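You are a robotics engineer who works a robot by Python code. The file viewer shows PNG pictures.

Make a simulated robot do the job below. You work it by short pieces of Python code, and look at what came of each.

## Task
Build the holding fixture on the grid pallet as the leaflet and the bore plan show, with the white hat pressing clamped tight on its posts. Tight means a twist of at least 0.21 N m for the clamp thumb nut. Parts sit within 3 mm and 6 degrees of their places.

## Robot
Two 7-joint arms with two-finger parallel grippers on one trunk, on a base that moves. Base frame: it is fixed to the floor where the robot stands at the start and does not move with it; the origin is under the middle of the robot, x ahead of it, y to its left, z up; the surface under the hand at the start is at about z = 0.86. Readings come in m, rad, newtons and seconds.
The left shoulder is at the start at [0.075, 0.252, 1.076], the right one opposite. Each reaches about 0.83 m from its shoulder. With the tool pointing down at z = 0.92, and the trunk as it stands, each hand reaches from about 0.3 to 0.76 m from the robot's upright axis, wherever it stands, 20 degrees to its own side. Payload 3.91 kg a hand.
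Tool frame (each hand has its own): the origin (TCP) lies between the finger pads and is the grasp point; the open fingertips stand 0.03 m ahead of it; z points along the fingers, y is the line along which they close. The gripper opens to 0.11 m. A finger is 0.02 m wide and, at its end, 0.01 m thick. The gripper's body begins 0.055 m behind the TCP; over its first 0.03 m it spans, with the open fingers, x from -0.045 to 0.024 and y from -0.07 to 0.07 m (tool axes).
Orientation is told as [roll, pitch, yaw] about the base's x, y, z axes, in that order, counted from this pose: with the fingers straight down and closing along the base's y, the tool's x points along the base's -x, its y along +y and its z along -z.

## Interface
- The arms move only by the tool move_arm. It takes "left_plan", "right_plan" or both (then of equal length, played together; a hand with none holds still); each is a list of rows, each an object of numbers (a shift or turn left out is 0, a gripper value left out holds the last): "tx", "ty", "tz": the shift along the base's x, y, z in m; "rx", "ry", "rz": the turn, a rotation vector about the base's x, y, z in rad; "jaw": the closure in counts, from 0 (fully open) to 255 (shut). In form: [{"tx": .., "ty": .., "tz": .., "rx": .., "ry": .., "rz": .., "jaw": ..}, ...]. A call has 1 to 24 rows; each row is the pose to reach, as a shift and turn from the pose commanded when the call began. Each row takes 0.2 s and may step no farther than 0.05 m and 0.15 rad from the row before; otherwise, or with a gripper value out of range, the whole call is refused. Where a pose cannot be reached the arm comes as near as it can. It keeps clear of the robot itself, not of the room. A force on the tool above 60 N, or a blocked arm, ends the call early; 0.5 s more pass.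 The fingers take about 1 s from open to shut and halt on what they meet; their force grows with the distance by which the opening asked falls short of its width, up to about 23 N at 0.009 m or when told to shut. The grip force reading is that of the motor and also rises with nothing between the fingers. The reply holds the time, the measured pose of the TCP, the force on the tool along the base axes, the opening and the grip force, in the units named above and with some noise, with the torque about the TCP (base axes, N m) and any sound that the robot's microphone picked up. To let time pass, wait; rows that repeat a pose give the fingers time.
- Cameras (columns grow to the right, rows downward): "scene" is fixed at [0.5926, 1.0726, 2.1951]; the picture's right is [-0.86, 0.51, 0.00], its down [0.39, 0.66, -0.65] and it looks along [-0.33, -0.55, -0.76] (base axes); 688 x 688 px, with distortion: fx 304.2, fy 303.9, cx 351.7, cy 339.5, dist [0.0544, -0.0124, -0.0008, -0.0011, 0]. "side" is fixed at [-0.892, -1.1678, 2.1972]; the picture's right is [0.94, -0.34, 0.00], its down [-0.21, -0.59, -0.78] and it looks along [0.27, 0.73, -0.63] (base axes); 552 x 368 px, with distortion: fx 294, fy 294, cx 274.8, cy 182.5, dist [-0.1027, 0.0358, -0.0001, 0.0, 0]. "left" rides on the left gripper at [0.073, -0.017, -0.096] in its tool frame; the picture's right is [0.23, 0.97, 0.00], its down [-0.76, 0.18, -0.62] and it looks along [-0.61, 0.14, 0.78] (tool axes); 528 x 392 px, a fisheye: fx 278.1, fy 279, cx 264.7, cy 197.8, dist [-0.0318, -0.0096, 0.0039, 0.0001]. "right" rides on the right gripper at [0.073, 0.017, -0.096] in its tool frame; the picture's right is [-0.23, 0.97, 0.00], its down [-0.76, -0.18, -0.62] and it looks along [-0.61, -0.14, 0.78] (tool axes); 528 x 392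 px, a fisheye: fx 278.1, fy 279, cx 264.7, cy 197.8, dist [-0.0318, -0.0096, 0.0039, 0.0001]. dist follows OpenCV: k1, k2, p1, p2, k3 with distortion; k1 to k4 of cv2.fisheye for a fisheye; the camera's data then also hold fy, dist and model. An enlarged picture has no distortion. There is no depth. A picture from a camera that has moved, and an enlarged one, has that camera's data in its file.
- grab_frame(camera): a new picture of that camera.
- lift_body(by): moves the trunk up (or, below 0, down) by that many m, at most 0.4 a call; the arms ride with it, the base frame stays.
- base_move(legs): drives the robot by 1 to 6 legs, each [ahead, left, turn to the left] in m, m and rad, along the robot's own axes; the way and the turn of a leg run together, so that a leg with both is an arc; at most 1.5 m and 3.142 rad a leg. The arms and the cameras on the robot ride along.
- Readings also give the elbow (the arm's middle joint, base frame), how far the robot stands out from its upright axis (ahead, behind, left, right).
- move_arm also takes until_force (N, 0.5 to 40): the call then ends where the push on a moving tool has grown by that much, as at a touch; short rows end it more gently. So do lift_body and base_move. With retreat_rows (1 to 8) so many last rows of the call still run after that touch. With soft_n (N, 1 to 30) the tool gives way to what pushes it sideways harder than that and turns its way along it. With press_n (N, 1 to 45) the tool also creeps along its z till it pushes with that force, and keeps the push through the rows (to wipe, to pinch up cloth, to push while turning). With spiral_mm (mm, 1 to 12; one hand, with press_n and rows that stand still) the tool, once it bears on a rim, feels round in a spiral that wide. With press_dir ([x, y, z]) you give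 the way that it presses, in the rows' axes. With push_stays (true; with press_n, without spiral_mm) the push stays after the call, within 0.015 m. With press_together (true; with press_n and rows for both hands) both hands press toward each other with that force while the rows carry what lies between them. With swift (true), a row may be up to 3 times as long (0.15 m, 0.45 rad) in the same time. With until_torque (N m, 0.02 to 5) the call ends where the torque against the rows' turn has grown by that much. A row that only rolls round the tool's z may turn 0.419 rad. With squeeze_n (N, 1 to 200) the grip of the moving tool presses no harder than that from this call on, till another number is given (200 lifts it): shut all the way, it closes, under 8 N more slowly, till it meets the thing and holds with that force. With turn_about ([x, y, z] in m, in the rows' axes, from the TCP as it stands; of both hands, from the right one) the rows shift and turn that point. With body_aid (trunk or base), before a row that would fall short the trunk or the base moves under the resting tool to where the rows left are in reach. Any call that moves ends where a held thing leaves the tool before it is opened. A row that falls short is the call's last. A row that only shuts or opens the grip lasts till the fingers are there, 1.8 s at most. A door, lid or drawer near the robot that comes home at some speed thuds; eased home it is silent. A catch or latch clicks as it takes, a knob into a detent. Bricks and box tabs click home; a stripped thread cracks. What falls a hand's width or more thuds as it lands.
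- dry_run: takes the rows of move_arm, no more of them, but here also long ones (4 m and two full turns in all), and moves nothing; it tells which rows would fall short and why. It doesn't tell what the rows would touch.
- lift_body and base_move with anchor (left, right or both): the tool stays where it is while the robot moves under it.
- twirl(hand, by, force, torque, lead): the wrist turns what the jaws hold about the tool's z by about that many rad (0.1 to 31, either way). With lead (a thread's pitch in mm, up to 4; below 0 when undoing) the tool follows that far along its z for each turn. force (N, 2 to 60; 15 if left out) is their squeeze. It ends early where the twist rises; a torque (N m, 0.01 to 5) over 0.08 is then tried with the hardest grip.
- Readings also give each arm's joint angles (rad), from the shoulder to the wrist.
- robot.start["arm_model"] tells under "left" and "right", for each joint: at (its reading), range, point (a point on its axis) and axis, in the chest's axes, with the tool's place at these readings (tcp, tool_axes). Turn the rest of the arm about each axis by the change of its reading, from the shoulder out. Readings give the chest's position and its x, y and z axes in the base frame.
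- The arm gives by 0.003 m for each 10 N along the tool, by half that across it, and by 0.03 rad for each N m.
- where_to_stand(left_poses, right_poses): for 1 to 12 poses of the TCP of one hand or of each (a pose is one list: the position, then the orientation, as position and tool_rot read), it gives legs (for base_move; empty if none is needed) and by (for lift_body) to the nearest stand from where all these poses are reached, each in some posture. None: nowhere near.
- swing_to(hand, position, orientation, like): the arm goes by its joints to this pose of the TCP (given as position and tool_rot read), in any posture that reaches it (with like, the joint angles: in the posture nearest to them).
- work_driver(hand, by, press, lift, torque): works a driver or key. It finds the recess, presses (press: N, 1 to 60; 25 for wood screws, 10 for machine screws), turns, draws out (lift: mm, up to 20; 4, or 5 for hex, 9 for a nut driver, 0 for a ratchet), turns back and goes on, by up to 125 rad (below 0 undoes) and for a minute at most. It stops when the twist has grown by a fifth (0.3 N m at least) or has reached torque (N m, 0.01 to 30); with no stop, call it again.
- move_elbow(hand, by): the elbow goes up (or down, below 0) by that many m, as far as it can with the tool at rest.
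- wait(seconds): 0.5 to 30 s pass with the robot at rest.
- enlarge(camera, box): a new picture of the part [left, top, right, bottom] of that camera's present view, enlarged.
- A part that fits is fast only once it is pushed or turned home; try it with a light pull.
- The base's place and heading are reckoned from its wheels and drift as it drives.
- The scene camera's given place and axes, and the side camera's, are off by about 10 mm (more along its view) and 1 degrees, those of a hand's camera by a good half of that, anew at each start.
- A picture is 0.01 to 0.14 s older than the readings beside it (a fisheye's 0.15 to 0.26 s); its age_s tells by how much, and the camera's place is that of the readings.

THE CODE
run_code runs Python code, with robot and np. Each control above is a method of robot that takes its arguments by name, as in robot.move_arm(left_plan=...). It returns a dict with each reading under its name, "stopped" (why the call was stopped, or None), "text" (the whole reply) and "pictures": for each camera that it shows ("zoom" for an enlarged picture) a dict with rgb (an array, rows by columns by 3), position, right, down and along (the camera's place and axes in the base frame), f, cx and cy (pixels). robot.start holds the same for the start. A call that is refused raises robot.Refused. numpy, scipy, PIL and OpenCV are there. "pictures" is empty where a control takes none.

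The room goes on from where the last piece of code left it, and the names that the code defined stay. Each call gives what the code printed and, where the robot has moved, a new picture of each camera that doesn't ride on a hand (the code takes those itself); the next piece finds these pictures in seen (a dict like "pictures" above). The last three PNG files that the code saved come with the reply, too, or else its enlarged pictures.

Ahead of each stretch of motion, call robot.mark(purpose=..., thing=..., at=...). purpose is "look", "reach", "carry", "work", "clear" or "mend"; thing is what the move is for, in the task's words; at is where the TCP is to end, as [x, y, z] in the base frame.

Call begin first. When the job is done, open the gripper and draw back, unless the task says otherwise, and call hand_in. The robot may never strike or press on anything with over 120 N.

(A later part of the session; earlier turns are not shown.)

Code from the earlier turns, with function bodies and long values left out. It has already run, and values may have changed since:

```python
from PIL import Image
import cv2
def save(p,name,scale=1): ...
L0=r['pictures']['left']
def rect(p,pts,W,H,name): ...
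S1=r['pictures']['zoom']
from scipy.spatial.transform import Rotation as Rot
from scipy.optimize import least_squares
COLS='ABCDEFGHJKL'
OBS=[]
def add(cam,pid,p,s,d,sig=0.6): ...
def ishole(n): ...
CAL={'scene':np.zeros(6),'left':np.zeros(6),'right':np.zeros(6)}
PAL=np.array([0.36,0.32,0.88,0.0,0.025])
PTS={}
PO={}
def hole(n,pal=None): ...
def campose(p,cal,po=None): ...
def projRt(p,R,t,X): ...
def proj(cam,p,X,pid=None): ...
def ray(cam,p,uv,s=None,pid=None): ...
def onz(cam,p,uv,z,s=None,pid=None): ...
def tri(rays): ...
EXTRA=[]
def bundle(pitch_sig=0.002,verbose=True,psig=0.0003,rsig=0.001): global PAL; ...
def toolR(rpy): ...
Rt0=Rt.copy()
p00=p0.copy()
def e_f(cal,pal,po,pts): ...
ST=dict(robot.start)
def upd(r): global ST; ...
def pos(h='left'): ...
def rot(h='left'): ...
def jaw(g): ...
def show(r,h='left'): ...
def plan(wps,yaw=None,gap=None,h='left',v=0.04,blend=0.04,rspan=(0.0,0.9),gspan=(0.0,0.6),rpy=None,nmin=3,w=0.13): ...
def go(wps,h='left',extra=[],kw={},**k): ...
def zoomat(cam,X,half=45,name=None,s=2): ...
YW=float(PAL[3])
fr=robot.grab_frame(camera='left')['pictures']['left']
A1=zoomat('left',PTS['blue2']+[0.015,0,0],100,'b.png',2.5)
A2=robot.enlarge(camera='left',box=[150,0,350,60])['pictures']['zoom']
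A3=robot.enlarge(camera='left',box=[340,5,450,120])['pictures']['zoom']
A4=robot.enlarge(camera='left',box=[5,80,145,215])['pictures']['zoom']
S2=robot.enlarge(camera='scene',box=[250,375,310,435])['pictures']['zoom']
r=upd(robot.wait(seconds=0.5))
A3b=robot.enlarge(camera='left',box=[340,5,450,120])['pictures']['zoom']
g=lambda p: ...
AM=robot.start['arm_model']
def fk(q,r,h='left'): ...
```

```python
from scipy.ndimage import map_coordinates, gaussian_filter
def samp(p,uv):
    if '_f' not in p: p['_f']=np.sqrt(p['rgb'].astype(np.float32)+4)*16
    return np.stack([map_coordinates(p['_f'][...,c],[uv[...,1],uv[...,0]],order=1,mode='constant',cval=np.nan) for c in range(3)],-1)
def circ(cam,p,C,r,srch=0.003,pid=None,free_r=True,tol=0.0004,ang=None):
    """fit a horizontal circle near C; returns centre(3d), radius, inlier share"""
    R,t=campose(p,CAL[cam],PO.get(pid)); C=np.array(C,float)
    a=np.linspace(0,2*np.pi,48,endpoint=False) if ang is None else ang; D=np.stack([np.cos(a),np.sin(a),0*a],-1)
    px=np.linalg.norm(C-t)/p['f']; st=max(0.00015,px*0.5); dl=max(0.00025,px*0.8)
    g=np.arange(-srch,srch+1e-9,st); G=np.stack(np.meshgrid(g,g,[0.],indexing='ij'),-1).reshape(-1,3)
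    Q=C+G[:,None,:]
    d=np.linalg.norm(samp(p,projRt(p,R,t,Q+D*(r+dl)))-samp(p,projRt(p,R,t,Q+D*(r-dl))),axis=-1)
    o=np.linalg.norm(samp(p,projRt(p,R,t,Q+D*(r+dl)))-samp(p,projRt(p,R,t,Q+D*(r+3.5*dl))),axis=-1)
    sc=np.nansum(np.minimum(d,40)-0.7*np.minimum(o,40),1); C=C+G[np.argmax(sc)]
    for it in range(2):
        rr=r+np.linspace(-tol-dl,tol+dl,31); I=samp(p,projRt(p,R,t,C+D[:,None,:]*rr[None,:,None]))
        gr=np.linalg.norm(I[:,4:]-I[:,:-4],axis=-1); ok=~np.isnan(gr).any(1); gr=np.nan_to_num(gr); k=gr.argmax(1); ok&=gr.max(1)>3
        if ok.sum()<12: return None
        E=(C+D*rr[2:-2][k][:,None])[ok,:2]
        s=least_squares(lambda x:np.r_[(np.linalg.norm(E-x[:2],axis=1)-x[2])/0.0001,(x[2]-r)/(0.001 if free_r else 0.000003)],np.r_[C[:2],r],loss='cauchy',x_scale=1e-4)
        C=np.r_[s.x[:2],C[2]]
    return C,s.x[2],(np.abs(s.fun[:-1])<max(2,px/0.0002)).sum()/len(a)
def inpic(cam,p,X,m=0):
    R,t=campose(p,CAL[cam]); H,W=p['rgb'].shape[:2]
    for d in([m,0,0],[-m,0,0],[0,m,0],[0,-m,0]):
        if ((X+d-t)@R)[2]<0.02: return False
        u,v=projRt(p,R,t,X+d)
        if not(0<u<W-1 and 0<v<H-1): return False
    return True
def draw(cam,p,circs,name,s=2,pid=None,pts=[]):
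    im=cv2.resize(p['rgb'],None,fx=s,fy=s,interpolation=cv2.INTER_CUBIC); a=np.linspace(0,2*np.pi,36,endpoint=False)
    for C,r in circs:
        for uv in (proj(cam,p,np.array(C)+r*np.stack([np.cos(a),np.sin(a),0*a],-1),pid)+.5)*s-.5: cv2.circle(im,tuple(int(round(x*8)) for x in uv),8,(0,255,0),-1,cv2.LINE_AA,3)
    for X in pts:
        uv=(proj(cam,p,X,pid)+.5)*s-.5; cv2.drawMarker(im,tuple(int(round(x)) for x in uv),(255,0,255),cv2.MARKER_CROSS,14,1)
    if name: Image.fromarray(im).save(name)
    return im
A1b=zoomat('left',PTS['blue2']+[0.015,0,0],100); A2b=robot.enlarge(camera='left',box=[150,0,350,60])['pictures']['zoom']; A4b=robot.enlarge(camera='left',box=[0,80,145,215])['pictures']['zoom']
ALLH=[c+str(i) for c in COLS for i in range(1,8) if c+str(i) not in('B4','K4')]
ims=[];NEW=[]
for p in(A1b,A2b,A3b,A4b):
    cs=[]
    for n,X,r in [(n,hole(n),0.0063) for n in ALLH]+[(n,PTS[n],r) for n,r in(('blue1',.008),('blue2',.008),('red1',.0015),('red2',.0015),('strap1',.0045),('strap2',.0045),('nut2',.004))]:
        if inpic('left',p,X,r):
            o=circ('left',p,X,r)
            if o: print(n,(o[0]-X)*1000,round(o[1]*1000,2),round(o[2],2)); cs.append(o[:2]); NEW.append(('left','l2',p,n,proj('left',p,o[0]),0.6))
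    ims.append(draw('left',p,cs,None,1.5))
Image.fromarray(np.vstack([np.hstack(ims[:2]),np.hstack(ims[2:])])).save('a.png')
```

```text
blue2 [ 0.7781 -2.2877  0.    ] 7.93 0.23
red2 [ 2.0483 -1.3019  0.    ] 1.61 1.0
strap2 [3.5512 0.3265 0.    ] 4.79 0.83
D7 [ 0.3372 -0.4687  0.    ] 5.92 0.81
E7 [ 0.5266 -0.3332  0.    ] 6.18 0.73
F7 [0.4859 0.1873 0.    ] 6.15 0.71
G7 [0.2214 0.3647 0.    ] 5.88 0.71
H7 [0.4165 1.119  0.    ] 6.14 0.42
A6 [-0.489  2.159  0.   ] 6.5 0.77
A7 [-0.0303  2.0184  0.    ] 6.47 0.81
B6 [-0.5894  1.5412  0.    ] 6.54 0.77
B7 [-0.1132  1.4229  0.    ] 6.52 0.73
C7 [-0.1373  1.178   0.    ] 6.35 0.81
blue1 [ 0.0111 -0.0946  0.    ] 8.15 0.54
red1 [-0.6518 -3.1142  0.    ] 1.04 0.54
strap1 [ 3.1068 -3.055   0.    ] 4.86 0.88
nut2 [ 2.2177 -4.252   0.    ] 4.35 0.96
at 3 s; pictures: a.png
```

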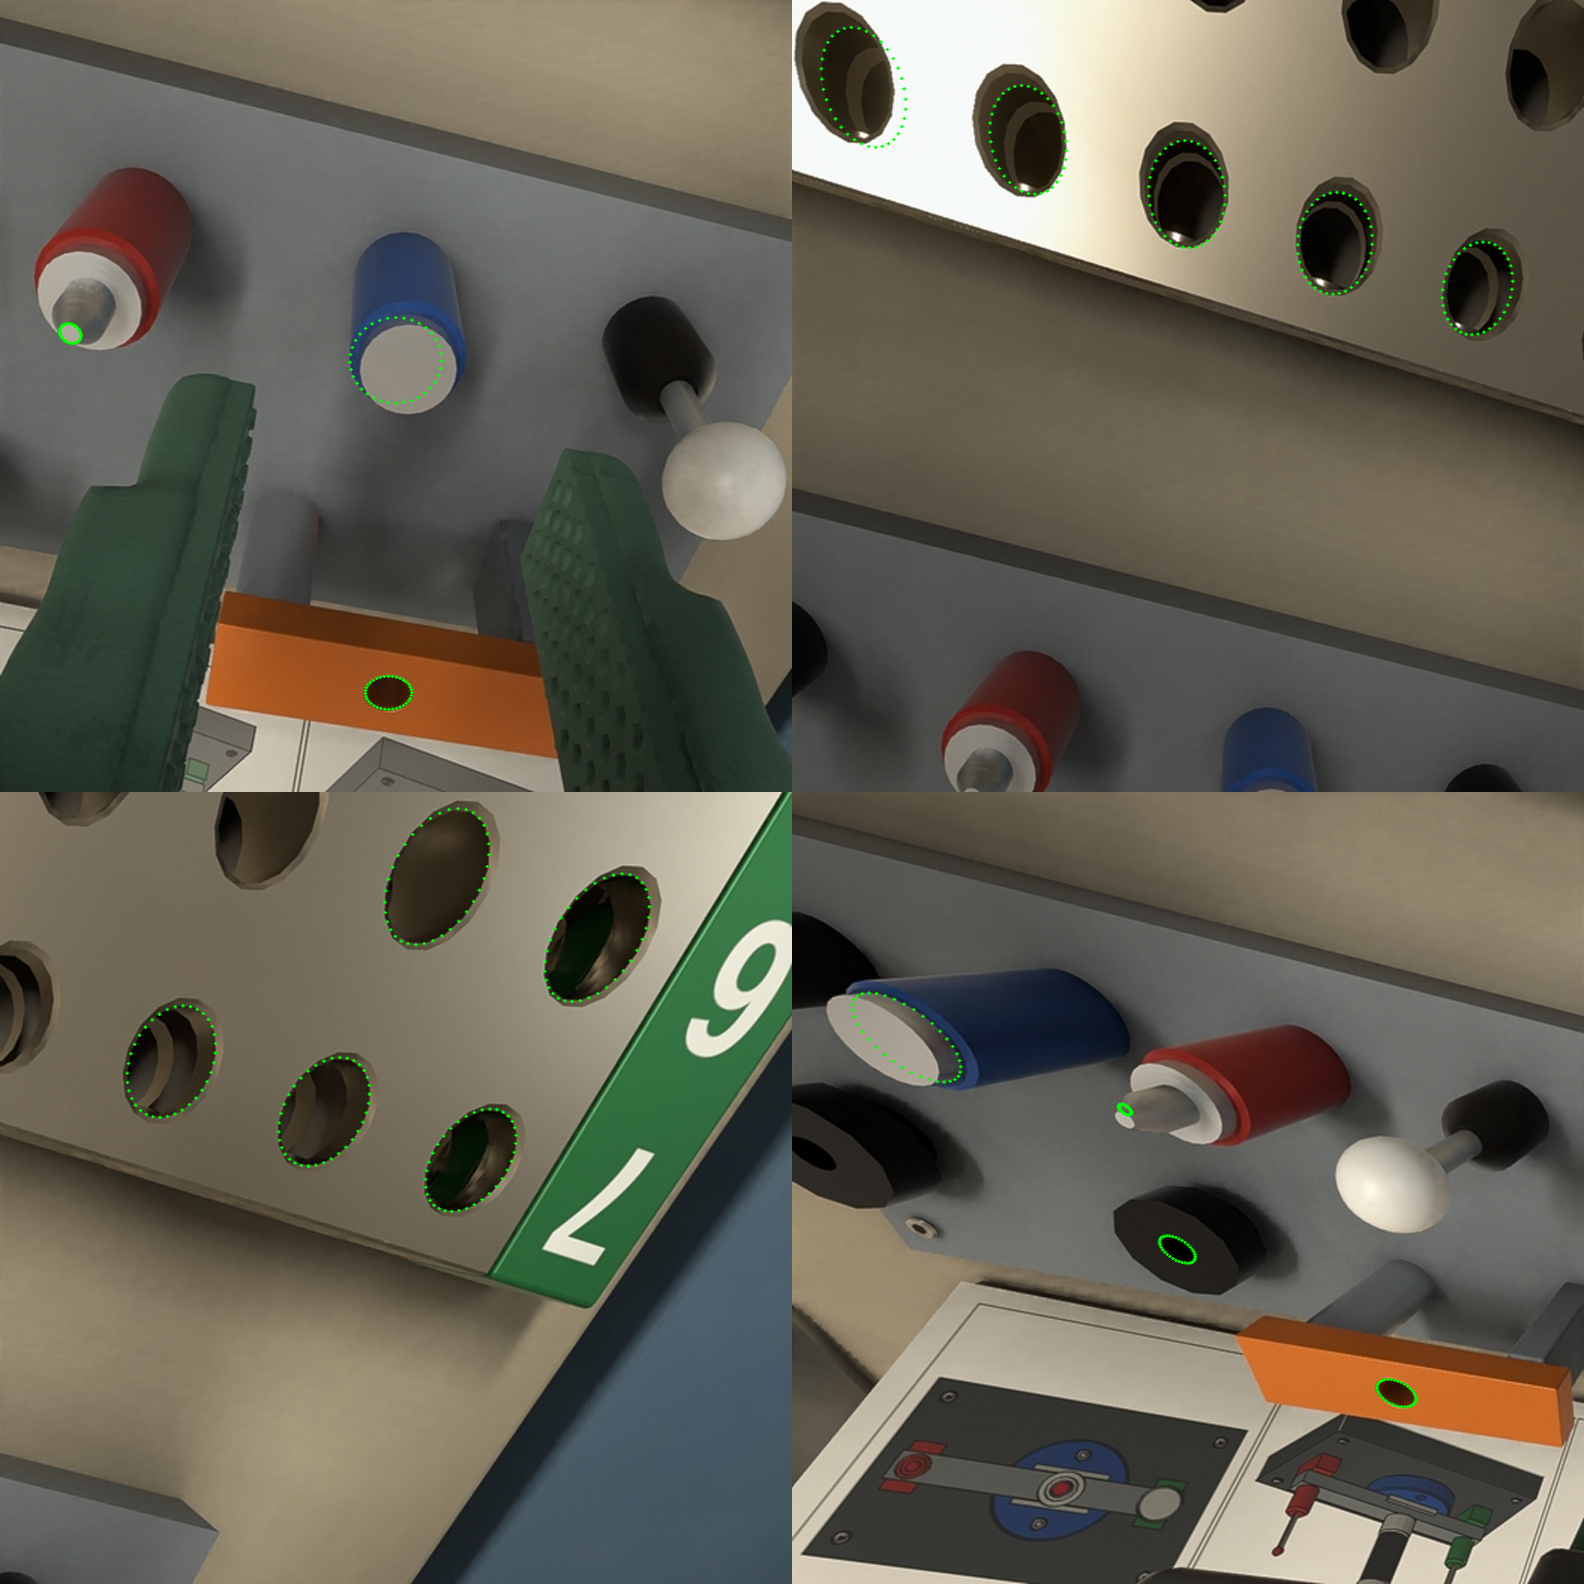

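```python
import inspect
FREE={'l1'}
def bundle(pitch_sig=0.00001,verbose=True,psig=0.0003,rsig=0.001):
    global PAL
    names=sorted({o[3] for o in OBS if not ishole(o[3])}); names=[n for n in names if len({o[1] for o in OBS if o[3]==n})>1]
    for n in names:
        if n not in PTS: PTS[n]=tri([ray(o[0],o[2],o[4]) for o in OBS if o[3]==n])
    obs=[o for o in OBS if ishole(o[3]) or o[3] in names]
    cams=list(CAL); pids=sorted({o[1] for o in obs if o[0] in('left','right')})
    groups={}
    for o in obs: groups.setdefault(id(o[2]),[]).append(o)
    x0=np.concatenate([CAL[c] for c in cams]+[PAL]+[PO.get(p,np.zeros(6)) for p in pids]+[PTS[n] for n in names])
    def un(x):
        i=6*len(cams); cal={c:x[6*k:6*k+6] for k,c in enumerate(cams)}; pal=x[i:i+5]; i+=5
        po={p:x[i+6*k:i+6*k+6] for k,p in enumerate(pids)}; i+=6*len(pids)
        return cal,pal,po,{n:x[i+3*k:i+3*k+3] for k,n in enumerate(names)}
    hn=sorted({o[3] for o in obs if ishole(o[3])})
    def f(x):
        cal,pal,po,pts=un(x); res=[]; P=dict(pts); P.update({n:hole(n,pal) for n in hn})
        for g in groups.values():
            o=g[0]; R,t=campose(o[2],cal[o[0]],po.get(o[1]))
            res.append(((projRt(o[2],R,t,np.array([P[q[3]] for q in g]))-np.array([q[4] for q in g]))/np.array([[q[5]] for q in g])).ravel())
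        for c in cams: res.append(cal[c]/(np.array([.01,.01,.015,.017,.017,.017]) if c in('scene','side') else np.array([.004,.004,.01,.008,.008,.008])))
        for p in pids: res.append(po[p]/np.array([psig]*3+[rsig]*3)/(30 if p in FREE else 1))
        res.append([(pal[4]-0.025)/pitch_sig])
        for e in EXTRA: res.append(np.ravel(e(cal,pal,po,pts)))
        return np.concatenate(res)
    s=least_squares(f,x0,x_scale=0.001,loss='soft_l1',f_scale=2.0,max_nfev=40)
    cal,pal,po,pts=un(s.x); CAL.update(cal); PAL=pal; PO.update(po); PTS.update(pts)
    i=0;bad=[]
    for g in groups.values():
        for q in g:
            e=s.fun[i:i+2]; i+=2
            if np.hypot(*e)>3: bad.append((q[1],q[3],np.round(e*q[5],1)))
    print('rms',np.sqrt(np.mean(s.fun[:i]**2)),'bad',bad)
    for c in cams: print(c,cal[c])
    print('PAL',np.round(pal*1000,2))
    for p in pids: print(p,np.round(po[p]*1000,2))
    if verbose:
        for n in (names if verbose is True else verbose): print(n,pts[n])
EXTRA[:]=[e_f]; bundle(verbose=False)
RH=0.007
def detect(pics,pid,feats=[],cam='left',skip=[],name='a.png',srch=0.003,minq=0.7,s=1.5):
    ims=[];NEW=[]
    for p in pics:
        cs=[]
        for n,X,r in [(n,hole(n),RH) for n in ALLH if n not in skip]+[(n,PTS[n],r) for n,r in feats]:
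            if inpic(cam,p,X,r*1.1):
                o=circ(cam,p,X,r,srch)
                if o and o[2]>=minq and abs(o[1]-r)<0.0004: print(n,np.round((o[0]-X)[:2]*1000,2),round(o[1]*1000,2),round(o[2],2),end=' | '); cs.append(o[:2]); NEW.append((cam,pid,p,n,proj(cam,p,o[0]),0.7))
        ims.append(draw(cam,p,cs,None,s))
    print()
    if name:
        if len(ims)==4: Image.fromarray(np.vstack([np.hstack(ims[:2]),np.hstack(ims[2:])])).save(name)
        else: Image.fromarray(np.hstack(ims)).save(name)
    return NEW
RK=[('blue1',.0085),('blue2',.0085),('red1',.0016),('red2',.0016),('strap1',.0047),('strap2',.0047),('nut2',.0042)]
NEW=detect((A1b,A2b,A3b,A4b),'l2',RK)
```

```text
rms 0.5308679032645879 bad [('s', 'red2', array([-1.8,  0.7]))]
scene [ 0.0003 -0.0011 -0.001  -0.0041  0.0096 -0.0061]
left [-0.0026 -0.0035  0.0163  0.0028  0.0004  0.0089]
right [ 0.0073 -0.0001 -0.0032 -0.008  -0.0124 -0.0092]
PAL [365.91 328.43 883.81 -61.95  25.  ]
l0 [-0.01 -0.03 -0.01  0.01  0.11 -0.  ]
l1 [ 1.4   0.74  4.75 -2.44  1.2   2.35]
r0 [ 0.    0.03  0.   -0.22 -0.06  0.  ]
red2 [-0.59 -0.6 ] 1.54 1.0 | strap2 [-0.83 -0.98] 4.72 1.0 | D7 [-0.17 -0.47] 6.88 0.9 | E7 [-0.22 -0.45] 6.88 0.98 | F7 [-0.28 -0.44] 6.85 1.0 | G7 [-0.34 -0.39] 6.83 1.0 | A6 [-0.02 -0.29] 6.88 0.98 | A7 [ 0.01 -0.33] 6.89 0.96 | B6 [-0.06 -0.34] 6.89 0.94 | B7 [-0.05 -0.39] 6.88 0.88 | C7 [-0.1  -0.44] 6.89 0.85 | red1 [-0.99 -0.03] 1.54 1.0 | strap1 [-1.56 -0.06] 4.63 0.94 | nut2 [-1.35  0.16] 4.2 1.0 |
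at 3 s; pictures: a.png
```

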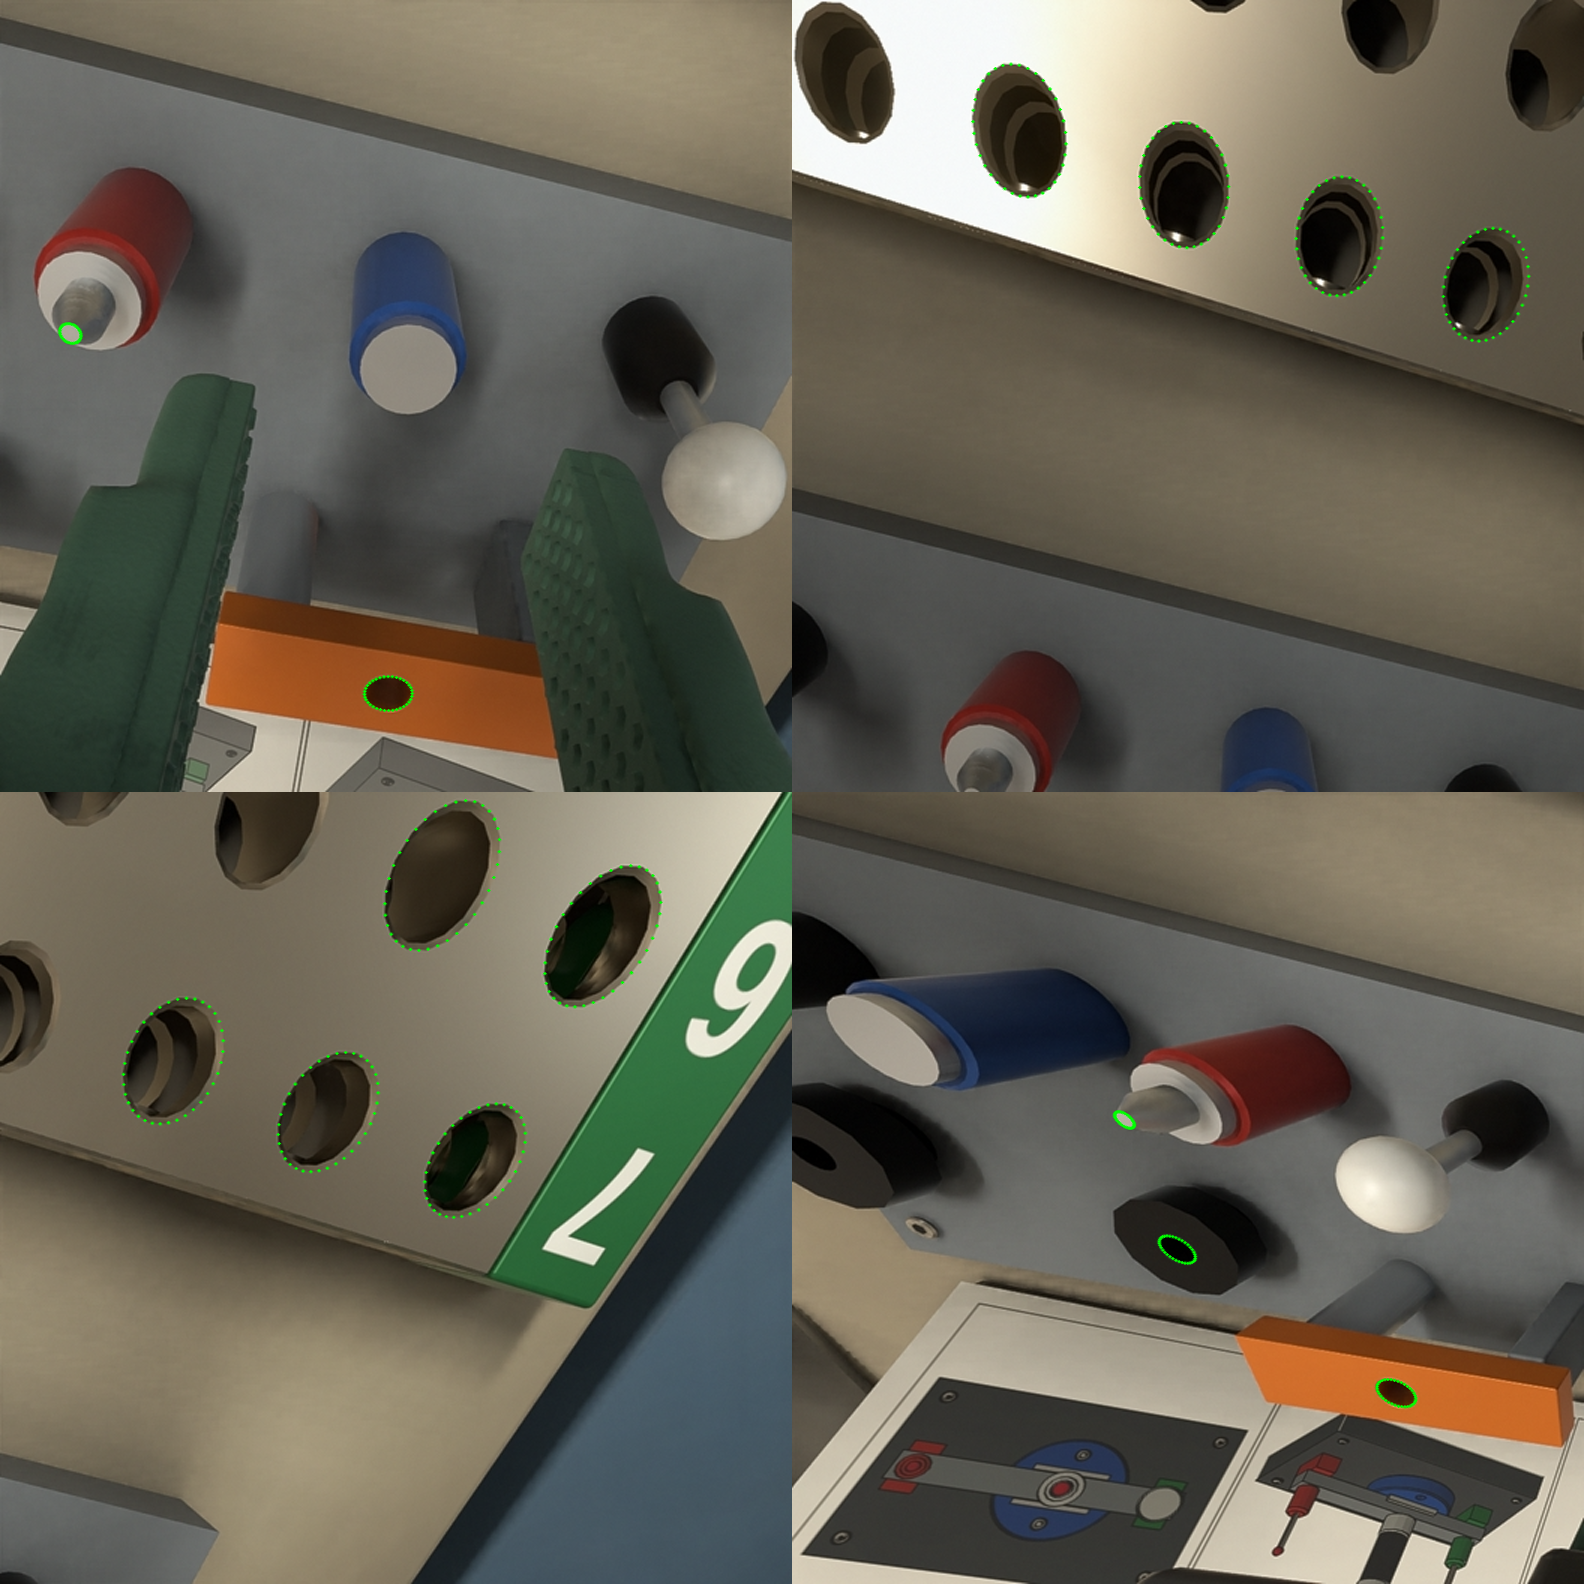

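```python
RH=0.00688
RK=[('blue1',.009),('blue2',.009),('red1',.00155),('red2',.00155),('strap1',.0047),('strap2',.0047),('nut2',.0042),('nut1',.0042)]
OBS+=detect((A1b,A2b,A3b,A4b),'l2',RK,name=None)
add('left','l2',A1b,1.5,dict(ball3=(724,481),s2a=(219,623),s2b=(206,705)),0.8)
add('left','l2',A4b,1.5,dict(ball2=(1393-792,1184-792),scr1=(923-792,1228-792),s1a=(1237-792,1337-792),s1b=(1267-792,1402-792)),0.8)
bundle()
def show(r,h='left'):
    print('t',r.get('time'),'stop',r['stopped'],'| p',np.array(r[h+'_position']),'r',np.array(r[h+'_tool_rot']),'F',np.array(r[h+'_wrist_force']),'T',np.array(r[h+'_ft_torque']),'gap',r[h+'_finger_gap'],r[h+'_gripper_force'])
    known=('time','left_','right_','trunk','robot x','stands','chest','left joints allow')
    for l in r['text'].split('\n'):
        if not l.startswith(known) or (h+'_mean') in l: print('   ',l)
tg=np.r_[PTS['blue2'][:2],0.919]
r=go([tg+[0,0,0.035],tg],yaw=YW,v=0.025,blend=0.02,rspan=(0,0.5))
print('err',(pos()-tg)*1000)
```

```text
red2 [-0.59 -0.61] 1.54 1.0 | strap2 [-0.83 -0.98] 4.72 1.0 | E7 [-0.24 -0.45] 6.87 0.94 | F7 [-0.29 -0.44] 6.85 0.98 | G7 [-0.34 -0.39] 6.83 1.0 | A6 [-0.02 -0.28] 6.88 0.96 | A7 [ 0.01 -0.32] 6.9 0.88 | B6 [-0.07 -0.34] 6.89 0.9 | B7 [-0.08 -0.4 ] 6.87 0.77 | C7 [-0.13 -0.44] 6.88 0.75 | red1 [-0.99 -0.03] 1.54 1.0 | strap1 [-1.56 -0.06] 4.63 0.94 | nut2 [-1.35  0.16] 4.2 1.0 | 
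rms 1.096868436126361 bad [('s', 'red2', array([-1.8,  0.6])), ('l1', 'red2', array([-3.6,  2. ])), ('l1', 'ball3', array([-2.8,  4.3])), ('l1', 'strap2', array([-2.5,  1.1])), ('l1', 'H7', array([-2.6, -0.4])), ('l1', 'A7', array([2.7, 0.6])), ('l1', 'A6', array([ 4.9, -1.5])), ('l1', 'B6', array([ 3.3, -1.4])), ('l1', 'ball2', array([-2.1,  1.7])), ('l1', 'scr1', array([ 3.7, -1.7])), ('l2', 'red2', array([ 2.5, -2.1])), ('l2', 'ball3', array([ 2.1, -1.2])), ('l2', 's2a', array([ 2.9, -0.7])), ('l2', 's2b', array([ 2.7, -1.1])), ('l2', 'F7', array([2.3, 0.1])), ('l2', 'G7', array([3. , 0.2])), ('l2', 'A6', array([-3.2,  0.4])), ('l2', 'scr1', array([-4.3,  0.8]))]
scene [ 0.0007 -0.0008 -0.0005 -0.004   0.0095 -0.006 ]
left [-0.0027 -0.0033  0.0164  0.0038  0.0013  0.0081]
right [ 0.0073 -0.0006 -0.0029 -0.008  -0.0124 -0.0095]
PAL [365.62 328.37 883.34 -61.82  25.  ]
l0 [-0.09  0.02 -0.34 -0.07  0.19 -1.  ]
l1 [ -1.16   2.26   3.3   -8.58 -10.08   1.13]
l2 [ 0.81 -0.15  0.64  1.27  3.79  1.62]
r0 [-0.    0.03 -0.01 -0.25 -0.05  0.06]
ball1 [0.5113 0.0926 0.9347]
ball2 [0.5205 0.2485 0.9355]
ball3 [0.5306 0.4042 0.9353]
blue1 [0.5139 0.1452 0.9194]
blue2 [0.5273 0.3527 0.9184]
nut1 [0.5552 0.0758 0.896 ]
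nut2 [0.5692 0.1547 0.8963]
p_big [ 0.4269 -0.0307  0.8874]
p_c1 [ 0.3581 -0.071   0.8615]
p_c2 [0.3574 0.0088 0.8622]
p_c3 [0.496  0.0092 0.8627]
p_c4 [ 0.4967 -0.0696  0.8627]
p_far [ 0.4768 -0.0056  0.8623]
p_near [ 0.3774 -0.056   0.8621]
p_sl [ 0.4268 -0.0048  0.8875]
p_sr [ 0.4272 -0.0566  0.8873]
red1 [0.5175 0.1969 0.9312]
red2 [0.5243 0.3002 0.9304]
rk_a [0.5081 0.4396 0.878 ]
rk_ab [0.5082 0.4398 0.8586]
rk_b [0.4842 0.0617 0.8794]
s1a [0.4523 0.3471 1.0748]
s1b [0.5904 0.1947 0.932 ]
s1c [0.5733 0.2729 0.932 ]
s1d [0.5949 0.2712 0.9318]
s2a [0.5774 0.3256 0.9311]
s2b [0.5983 0.3243 0.9321]
s2c [0.5814 0.4011 0.9322]
s2d [0.6029 0.4003 0.9322]
scr1 [0.5842 0.0649 0.8809]
scr2 [0.6073 0.4235 0.8799]
scr3 [0.2776 0.482  0.8848]
strap1 [0.5819 0.2297 0.932 ]
strap2 [0.5902 0.3595 0.9317]
studB [0.372  0.4287 0.9512]
studK [0.3595 0.2285 0.9528]
t 4.2 stop None | p [0.5279 0.3532 0.9193] r [-0.005  0.001 -0.064] F [-0.1 -0.1  0. ] T [-0.04  0.01  0.02] gap 0.0404 0.0
err [0.6461 0.5281 0.3   ]
at 4 s; pictures: scene, side
```

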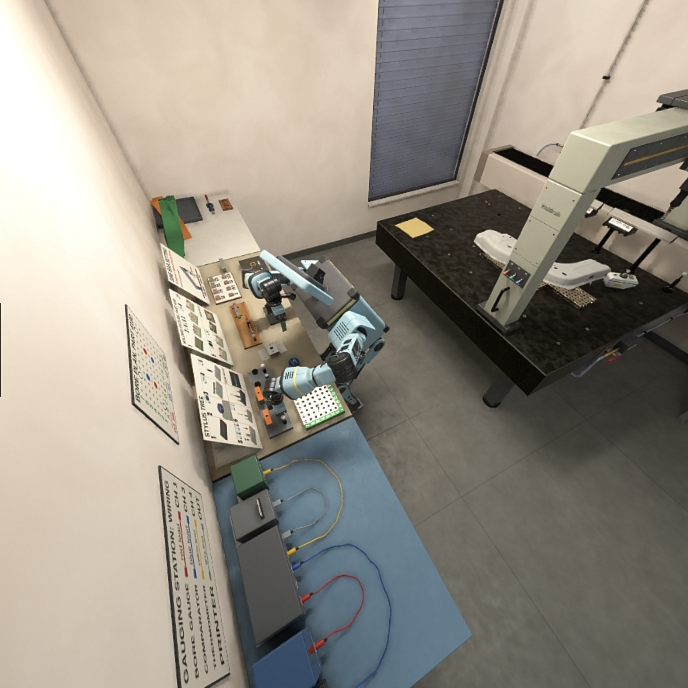

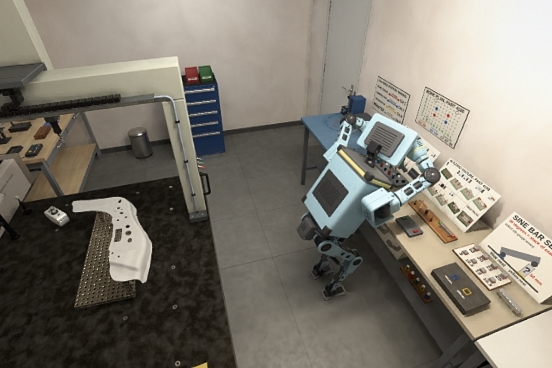

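```python
OBS[:]=[o for o in OBS if not(o[3]=='s1a' and o[1]=='l1')]; PTS.pop('s1a'); PO.clear()
bundle(verbose=['blue1','blue2','red1','red2','ball1','ball2','ball3'])
r=upd(robot.move_arm(left_plan=[dict(jaw=255)])); show(r)
G1=zoomat('left',pos()+[0,0,-0.015],80,'a.png',2)
for rr in(.0085,.009,.0095): print(circ('left',G1,PTS['blue2'],rr))
```

```text
rms 0.5336386509961667 bad [('s', 'red2', array([-1.8,  0.8]))]
scene [-0.0013  0.0001 -0.001  -0.0034  0.0112 -0.0039]
left [-0.0022 -0.0033  0.0162  0.0038 -0.0021  0.0089]
right [ 0.0072 -0.0007 -0.0038 -0.0074 -0.0145 -0.0074]
PAL [365.52 328.19 883.79 -64.86  25.  ]
l0 [-0.01 -0.14 -0.15  0.96  0.34 -1.3 ]
l1 [ 1.04 -0.24  4.54 -0.02  0.79  1.16]
l2 [ 0.01  0.1   0.15 -0.98 -0.18  1.18]
r0 [ 0.    0.03  0.   -0.22 -0.06 -0.02]
blue1 [0.5137 0.1442 0.919 ]
blue2 [0.5274 0.3518 0.9189]
red1 [0.5172 0.1961 0.9313]
red2 [0.5242 0.2997 0.9307]
ball1 [0.5105 0.0919 0.935 ]
ball2 [0.5202 0.2479 0.9358]
ball3 [0.5306 0.4036 0.9356]
t 4.8 stop None | p [0.5271 0.3523 0.9208] r [-0.008 -0.001 -0.064] F [-1.4 -2.7 -0.6] T [-0.13  0.04  0.01] gap 0.0189 22.7
    left_mean force: [-0.75, -1.18, -0.16]
(array([0.5287, 0.3531, 0.9189]), np.float64(0.00808991925439773), np.float64(0.7083333333333334))
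(array([0.5245, 0.3526, 0.9189]), np.float64(0.009043678578036727), np.float64(0.5))
(array([0.5273, 0.3534, 0.9189]), np.float64(0.009355961910159622), np.float64(0.5833333333333334))
at 5 s; pictures: scene, side, a.png
```

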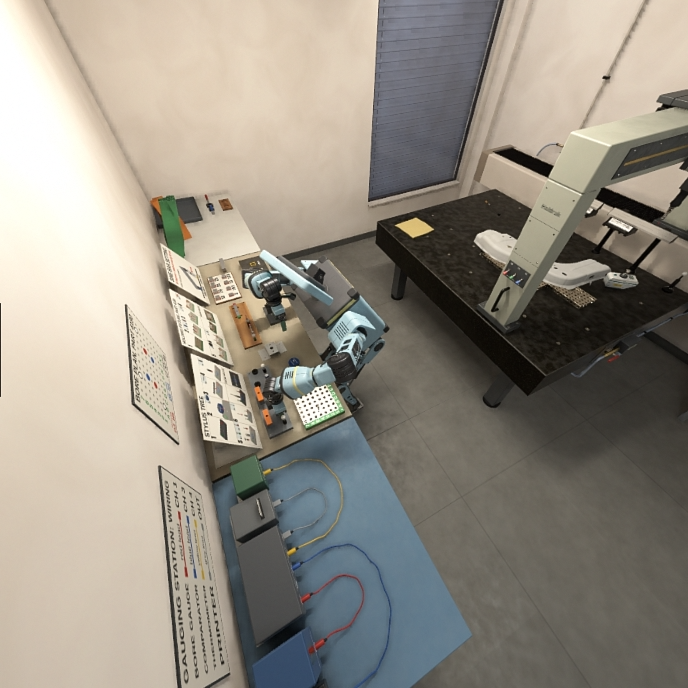

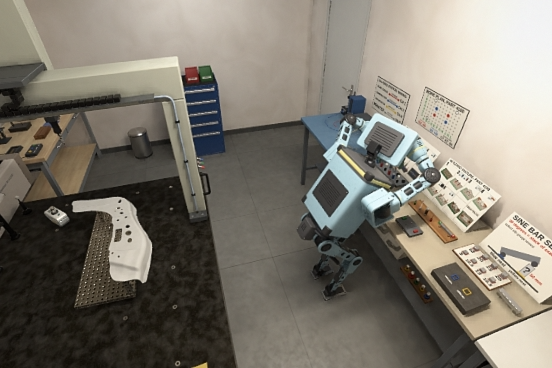

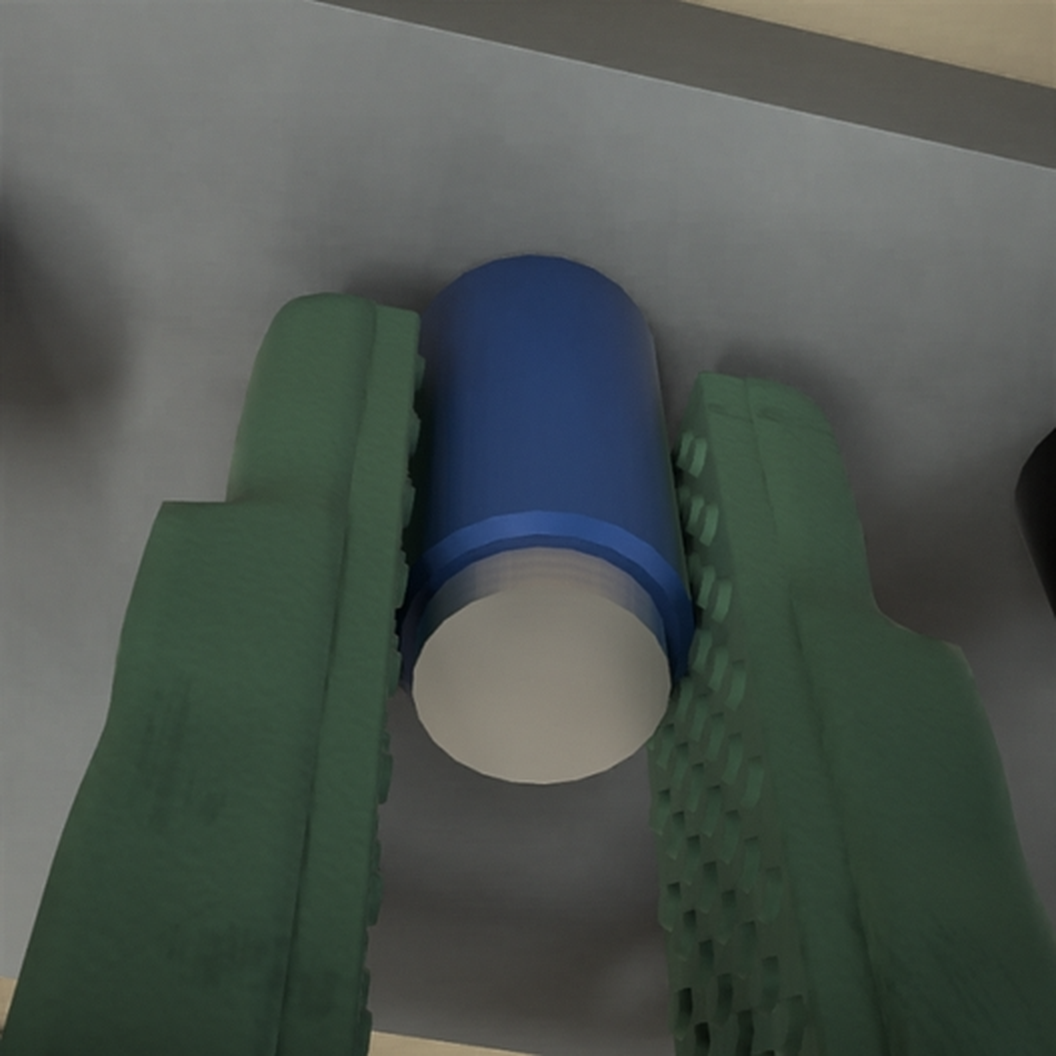

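```python
GZ=pos()[2]; GP=pos().copy()
H=hole('D5')
robot.mark(purpose='carry',thing='blue post',at=[float(H[0]),float(H[1]),0.925])
r=go([pos()+[0,0,0.045]],v=0.02,kw=dict(until_force=18))
G2=zoomat('left',pos()+[0,0,-0.025],80,'a.png',2)
S3=zoomat('scene',pos()+[0,0,-0.03],20,'b.png',1.5)
```

```text
t 7.0 stop None | p [0.527  0.3553 0.9661] r [-0.007 -0.001 -0.063] F [-0.1 -0.3 -0.4] T [0.02 0.02 0.  ] gap 0.0189 22.9
at 7 s; pictures: scene, side, a.png, b.png
```

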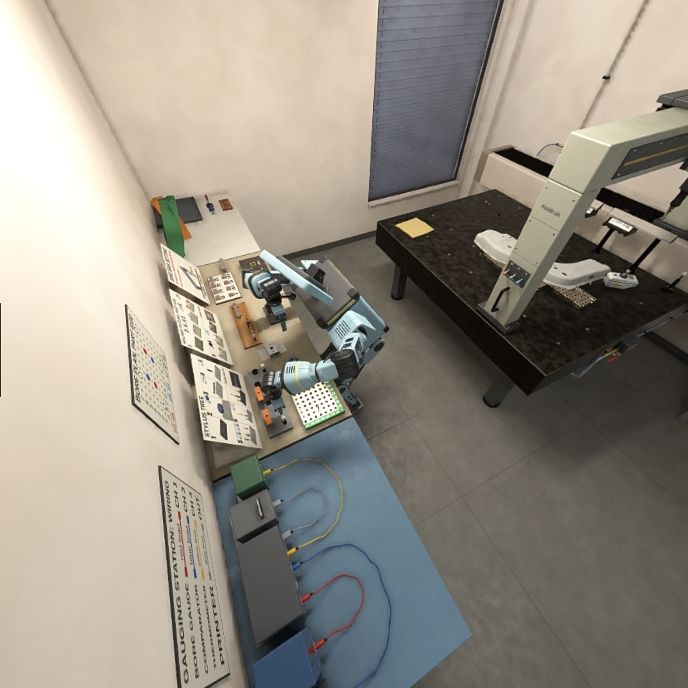

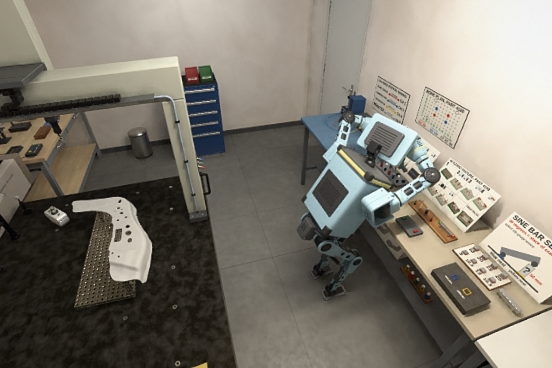

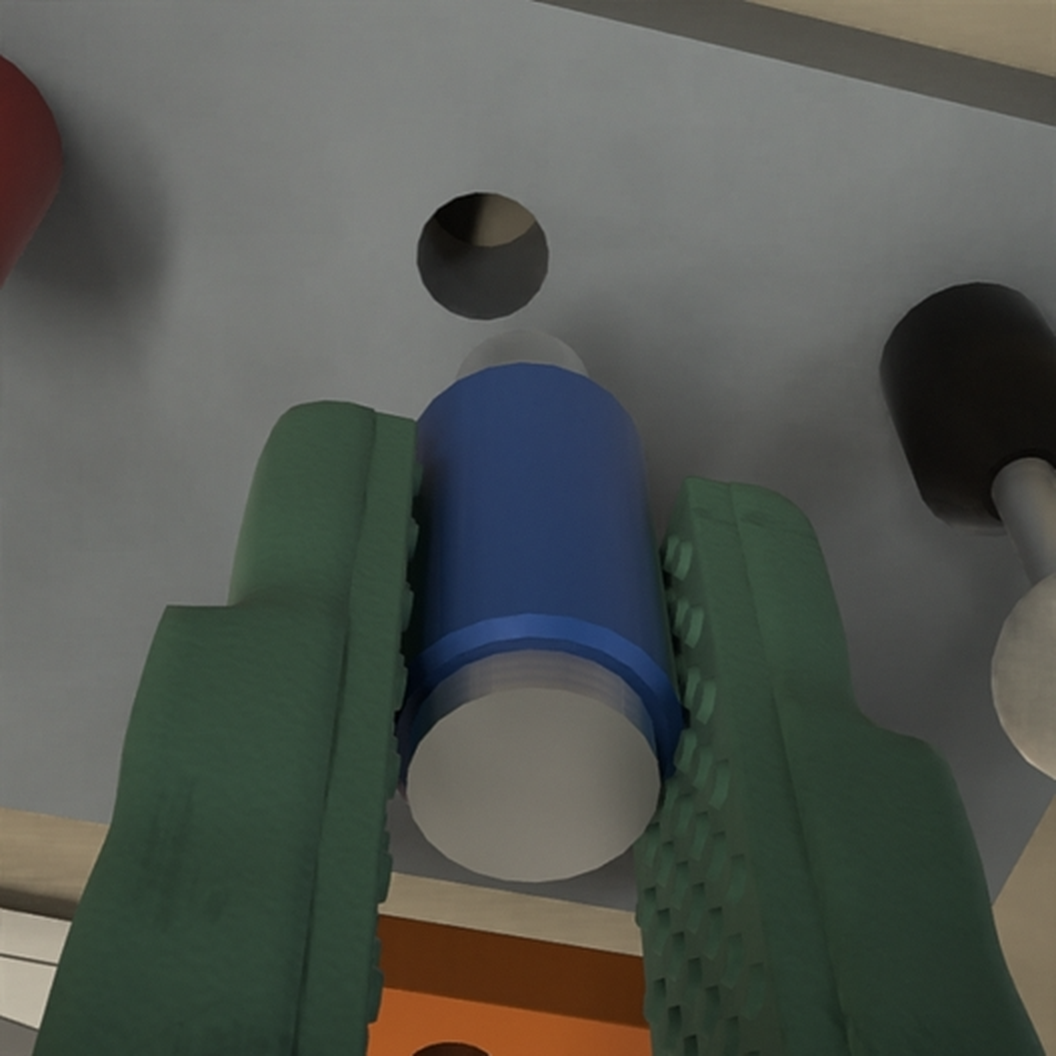

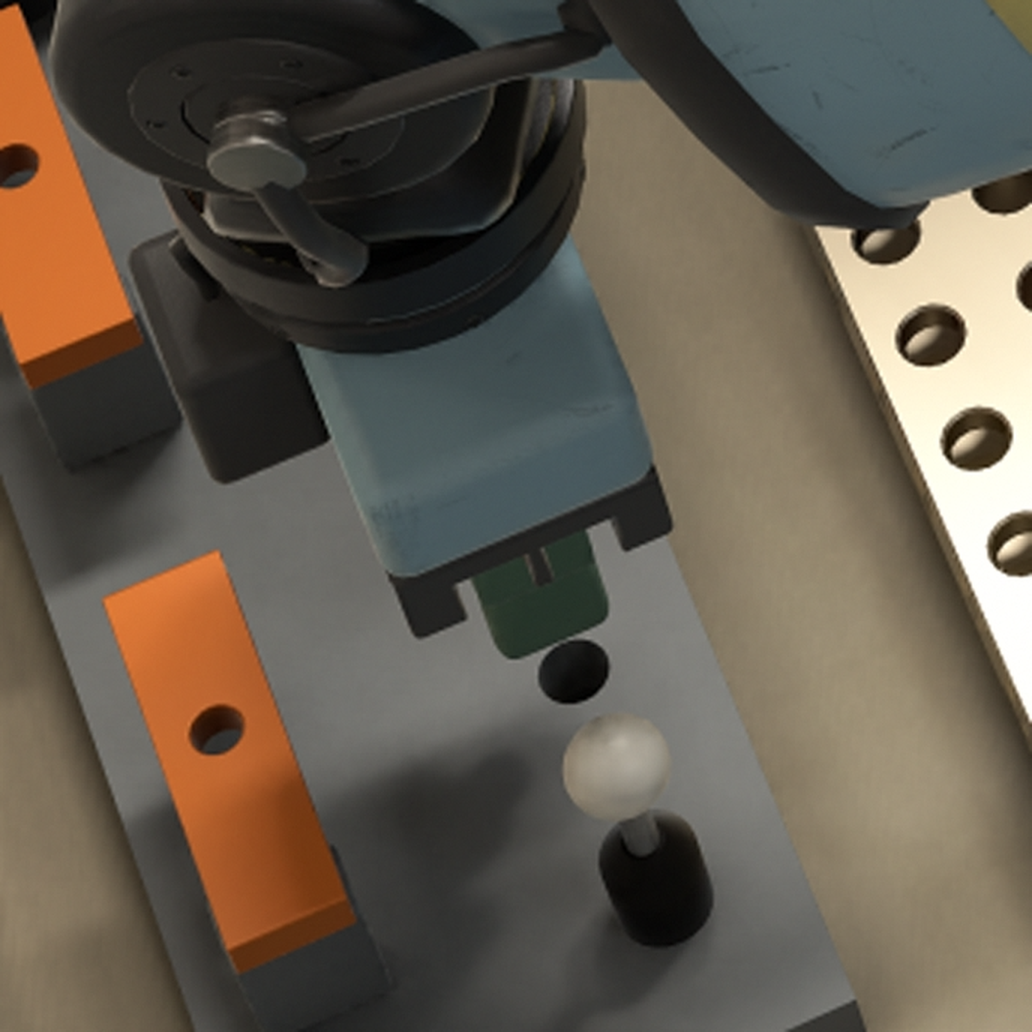

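```python
def TR(): return toolR(ST['left_tool_rot'])
def intool(X): return TR().T@(np.array(X)-pos())
t,d=ray('left',G2,(525,330),2); tt,dd=intool(t),TR().T@d; print('spigot end',tt+dd*(0.006-tt[0])/dd[0])
t,d=ray('left',G2,(525,363),2); tt,dd=intool(t),TR().T@d; print('shoulder',tt+dd*(0.010-tt[0])/dd[0])
H=hole('D5'); tg=np.r_[H[:2],0.952]
r=go([np.r_[H[:2],0.978],tg],yaw=YW,v=0.035,blend=0.02)
def settle(s=0.5):
    r=upd(robot.wait(seconds=s)); show(r); return r
settle(); print('err',(pos()-tg)*1000)
P1=zoomat('left',H+[0.01,0,0.01],110)
NEW=detect([P1],'l3',name='a.png',s=2.5)
o=circ('left',P1,pos()+[0,0,-0.002],0.008); print(o,intool(o[0]))
```

```text
spigot end [ 0.006  -0.0014  0.051 ]
shoulder [ 0.01   -0.0025  0.0361]
t 8.9 stop None | p [0.3953 0.3776 0.9501] r [-0.001  0.003 -0.064] F [-0.5  0.4 -1.3] T [0. 0. 0.] gap 0.0189 23.0
t 9.4 stop None | p [0.3957 0.3771 0.9503] r [-0.001  0.003 -0.064] F [-0.5 -0.3 -0.4] T [-0.01  0.01 -0.01] gap 0.0189 22.7
    left_mean force: [0.18, 0.33, -0.48]
err [ 1.989   0.6341 -1.7   ]
B5 [-0.03  0.8 ] 6.89 0.73 | C4 [-0.16  0.64] 6.9 0.71 | C5 [-0.04  0.63] 6.89 0.77 | D3 [-0.28  0.54] 6.88 0.73 | D4 [-0.15  0.57] 6.91 0.73 | E4 [-0.2   0.48] 6.9 0.9 | E5 [-0.1   0.46] 6.88 0.96 | F4 [-0.21  0.39] 6.88 0.94 | F5 [-0.11  0.36] 6.86 1.0 | F6 [-0.04  0.37] 6.87 0.96 | F7 [0.03 0.37] 6.9 0.92 | 
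(array([0.396 , 0.3787, 0.9483]), np.float64(0.008153557246023976), np.float64(0.8125)) [-0.0002  0.0016  0.002 ]
at 9 s; pictures: scene, side, a.png
```

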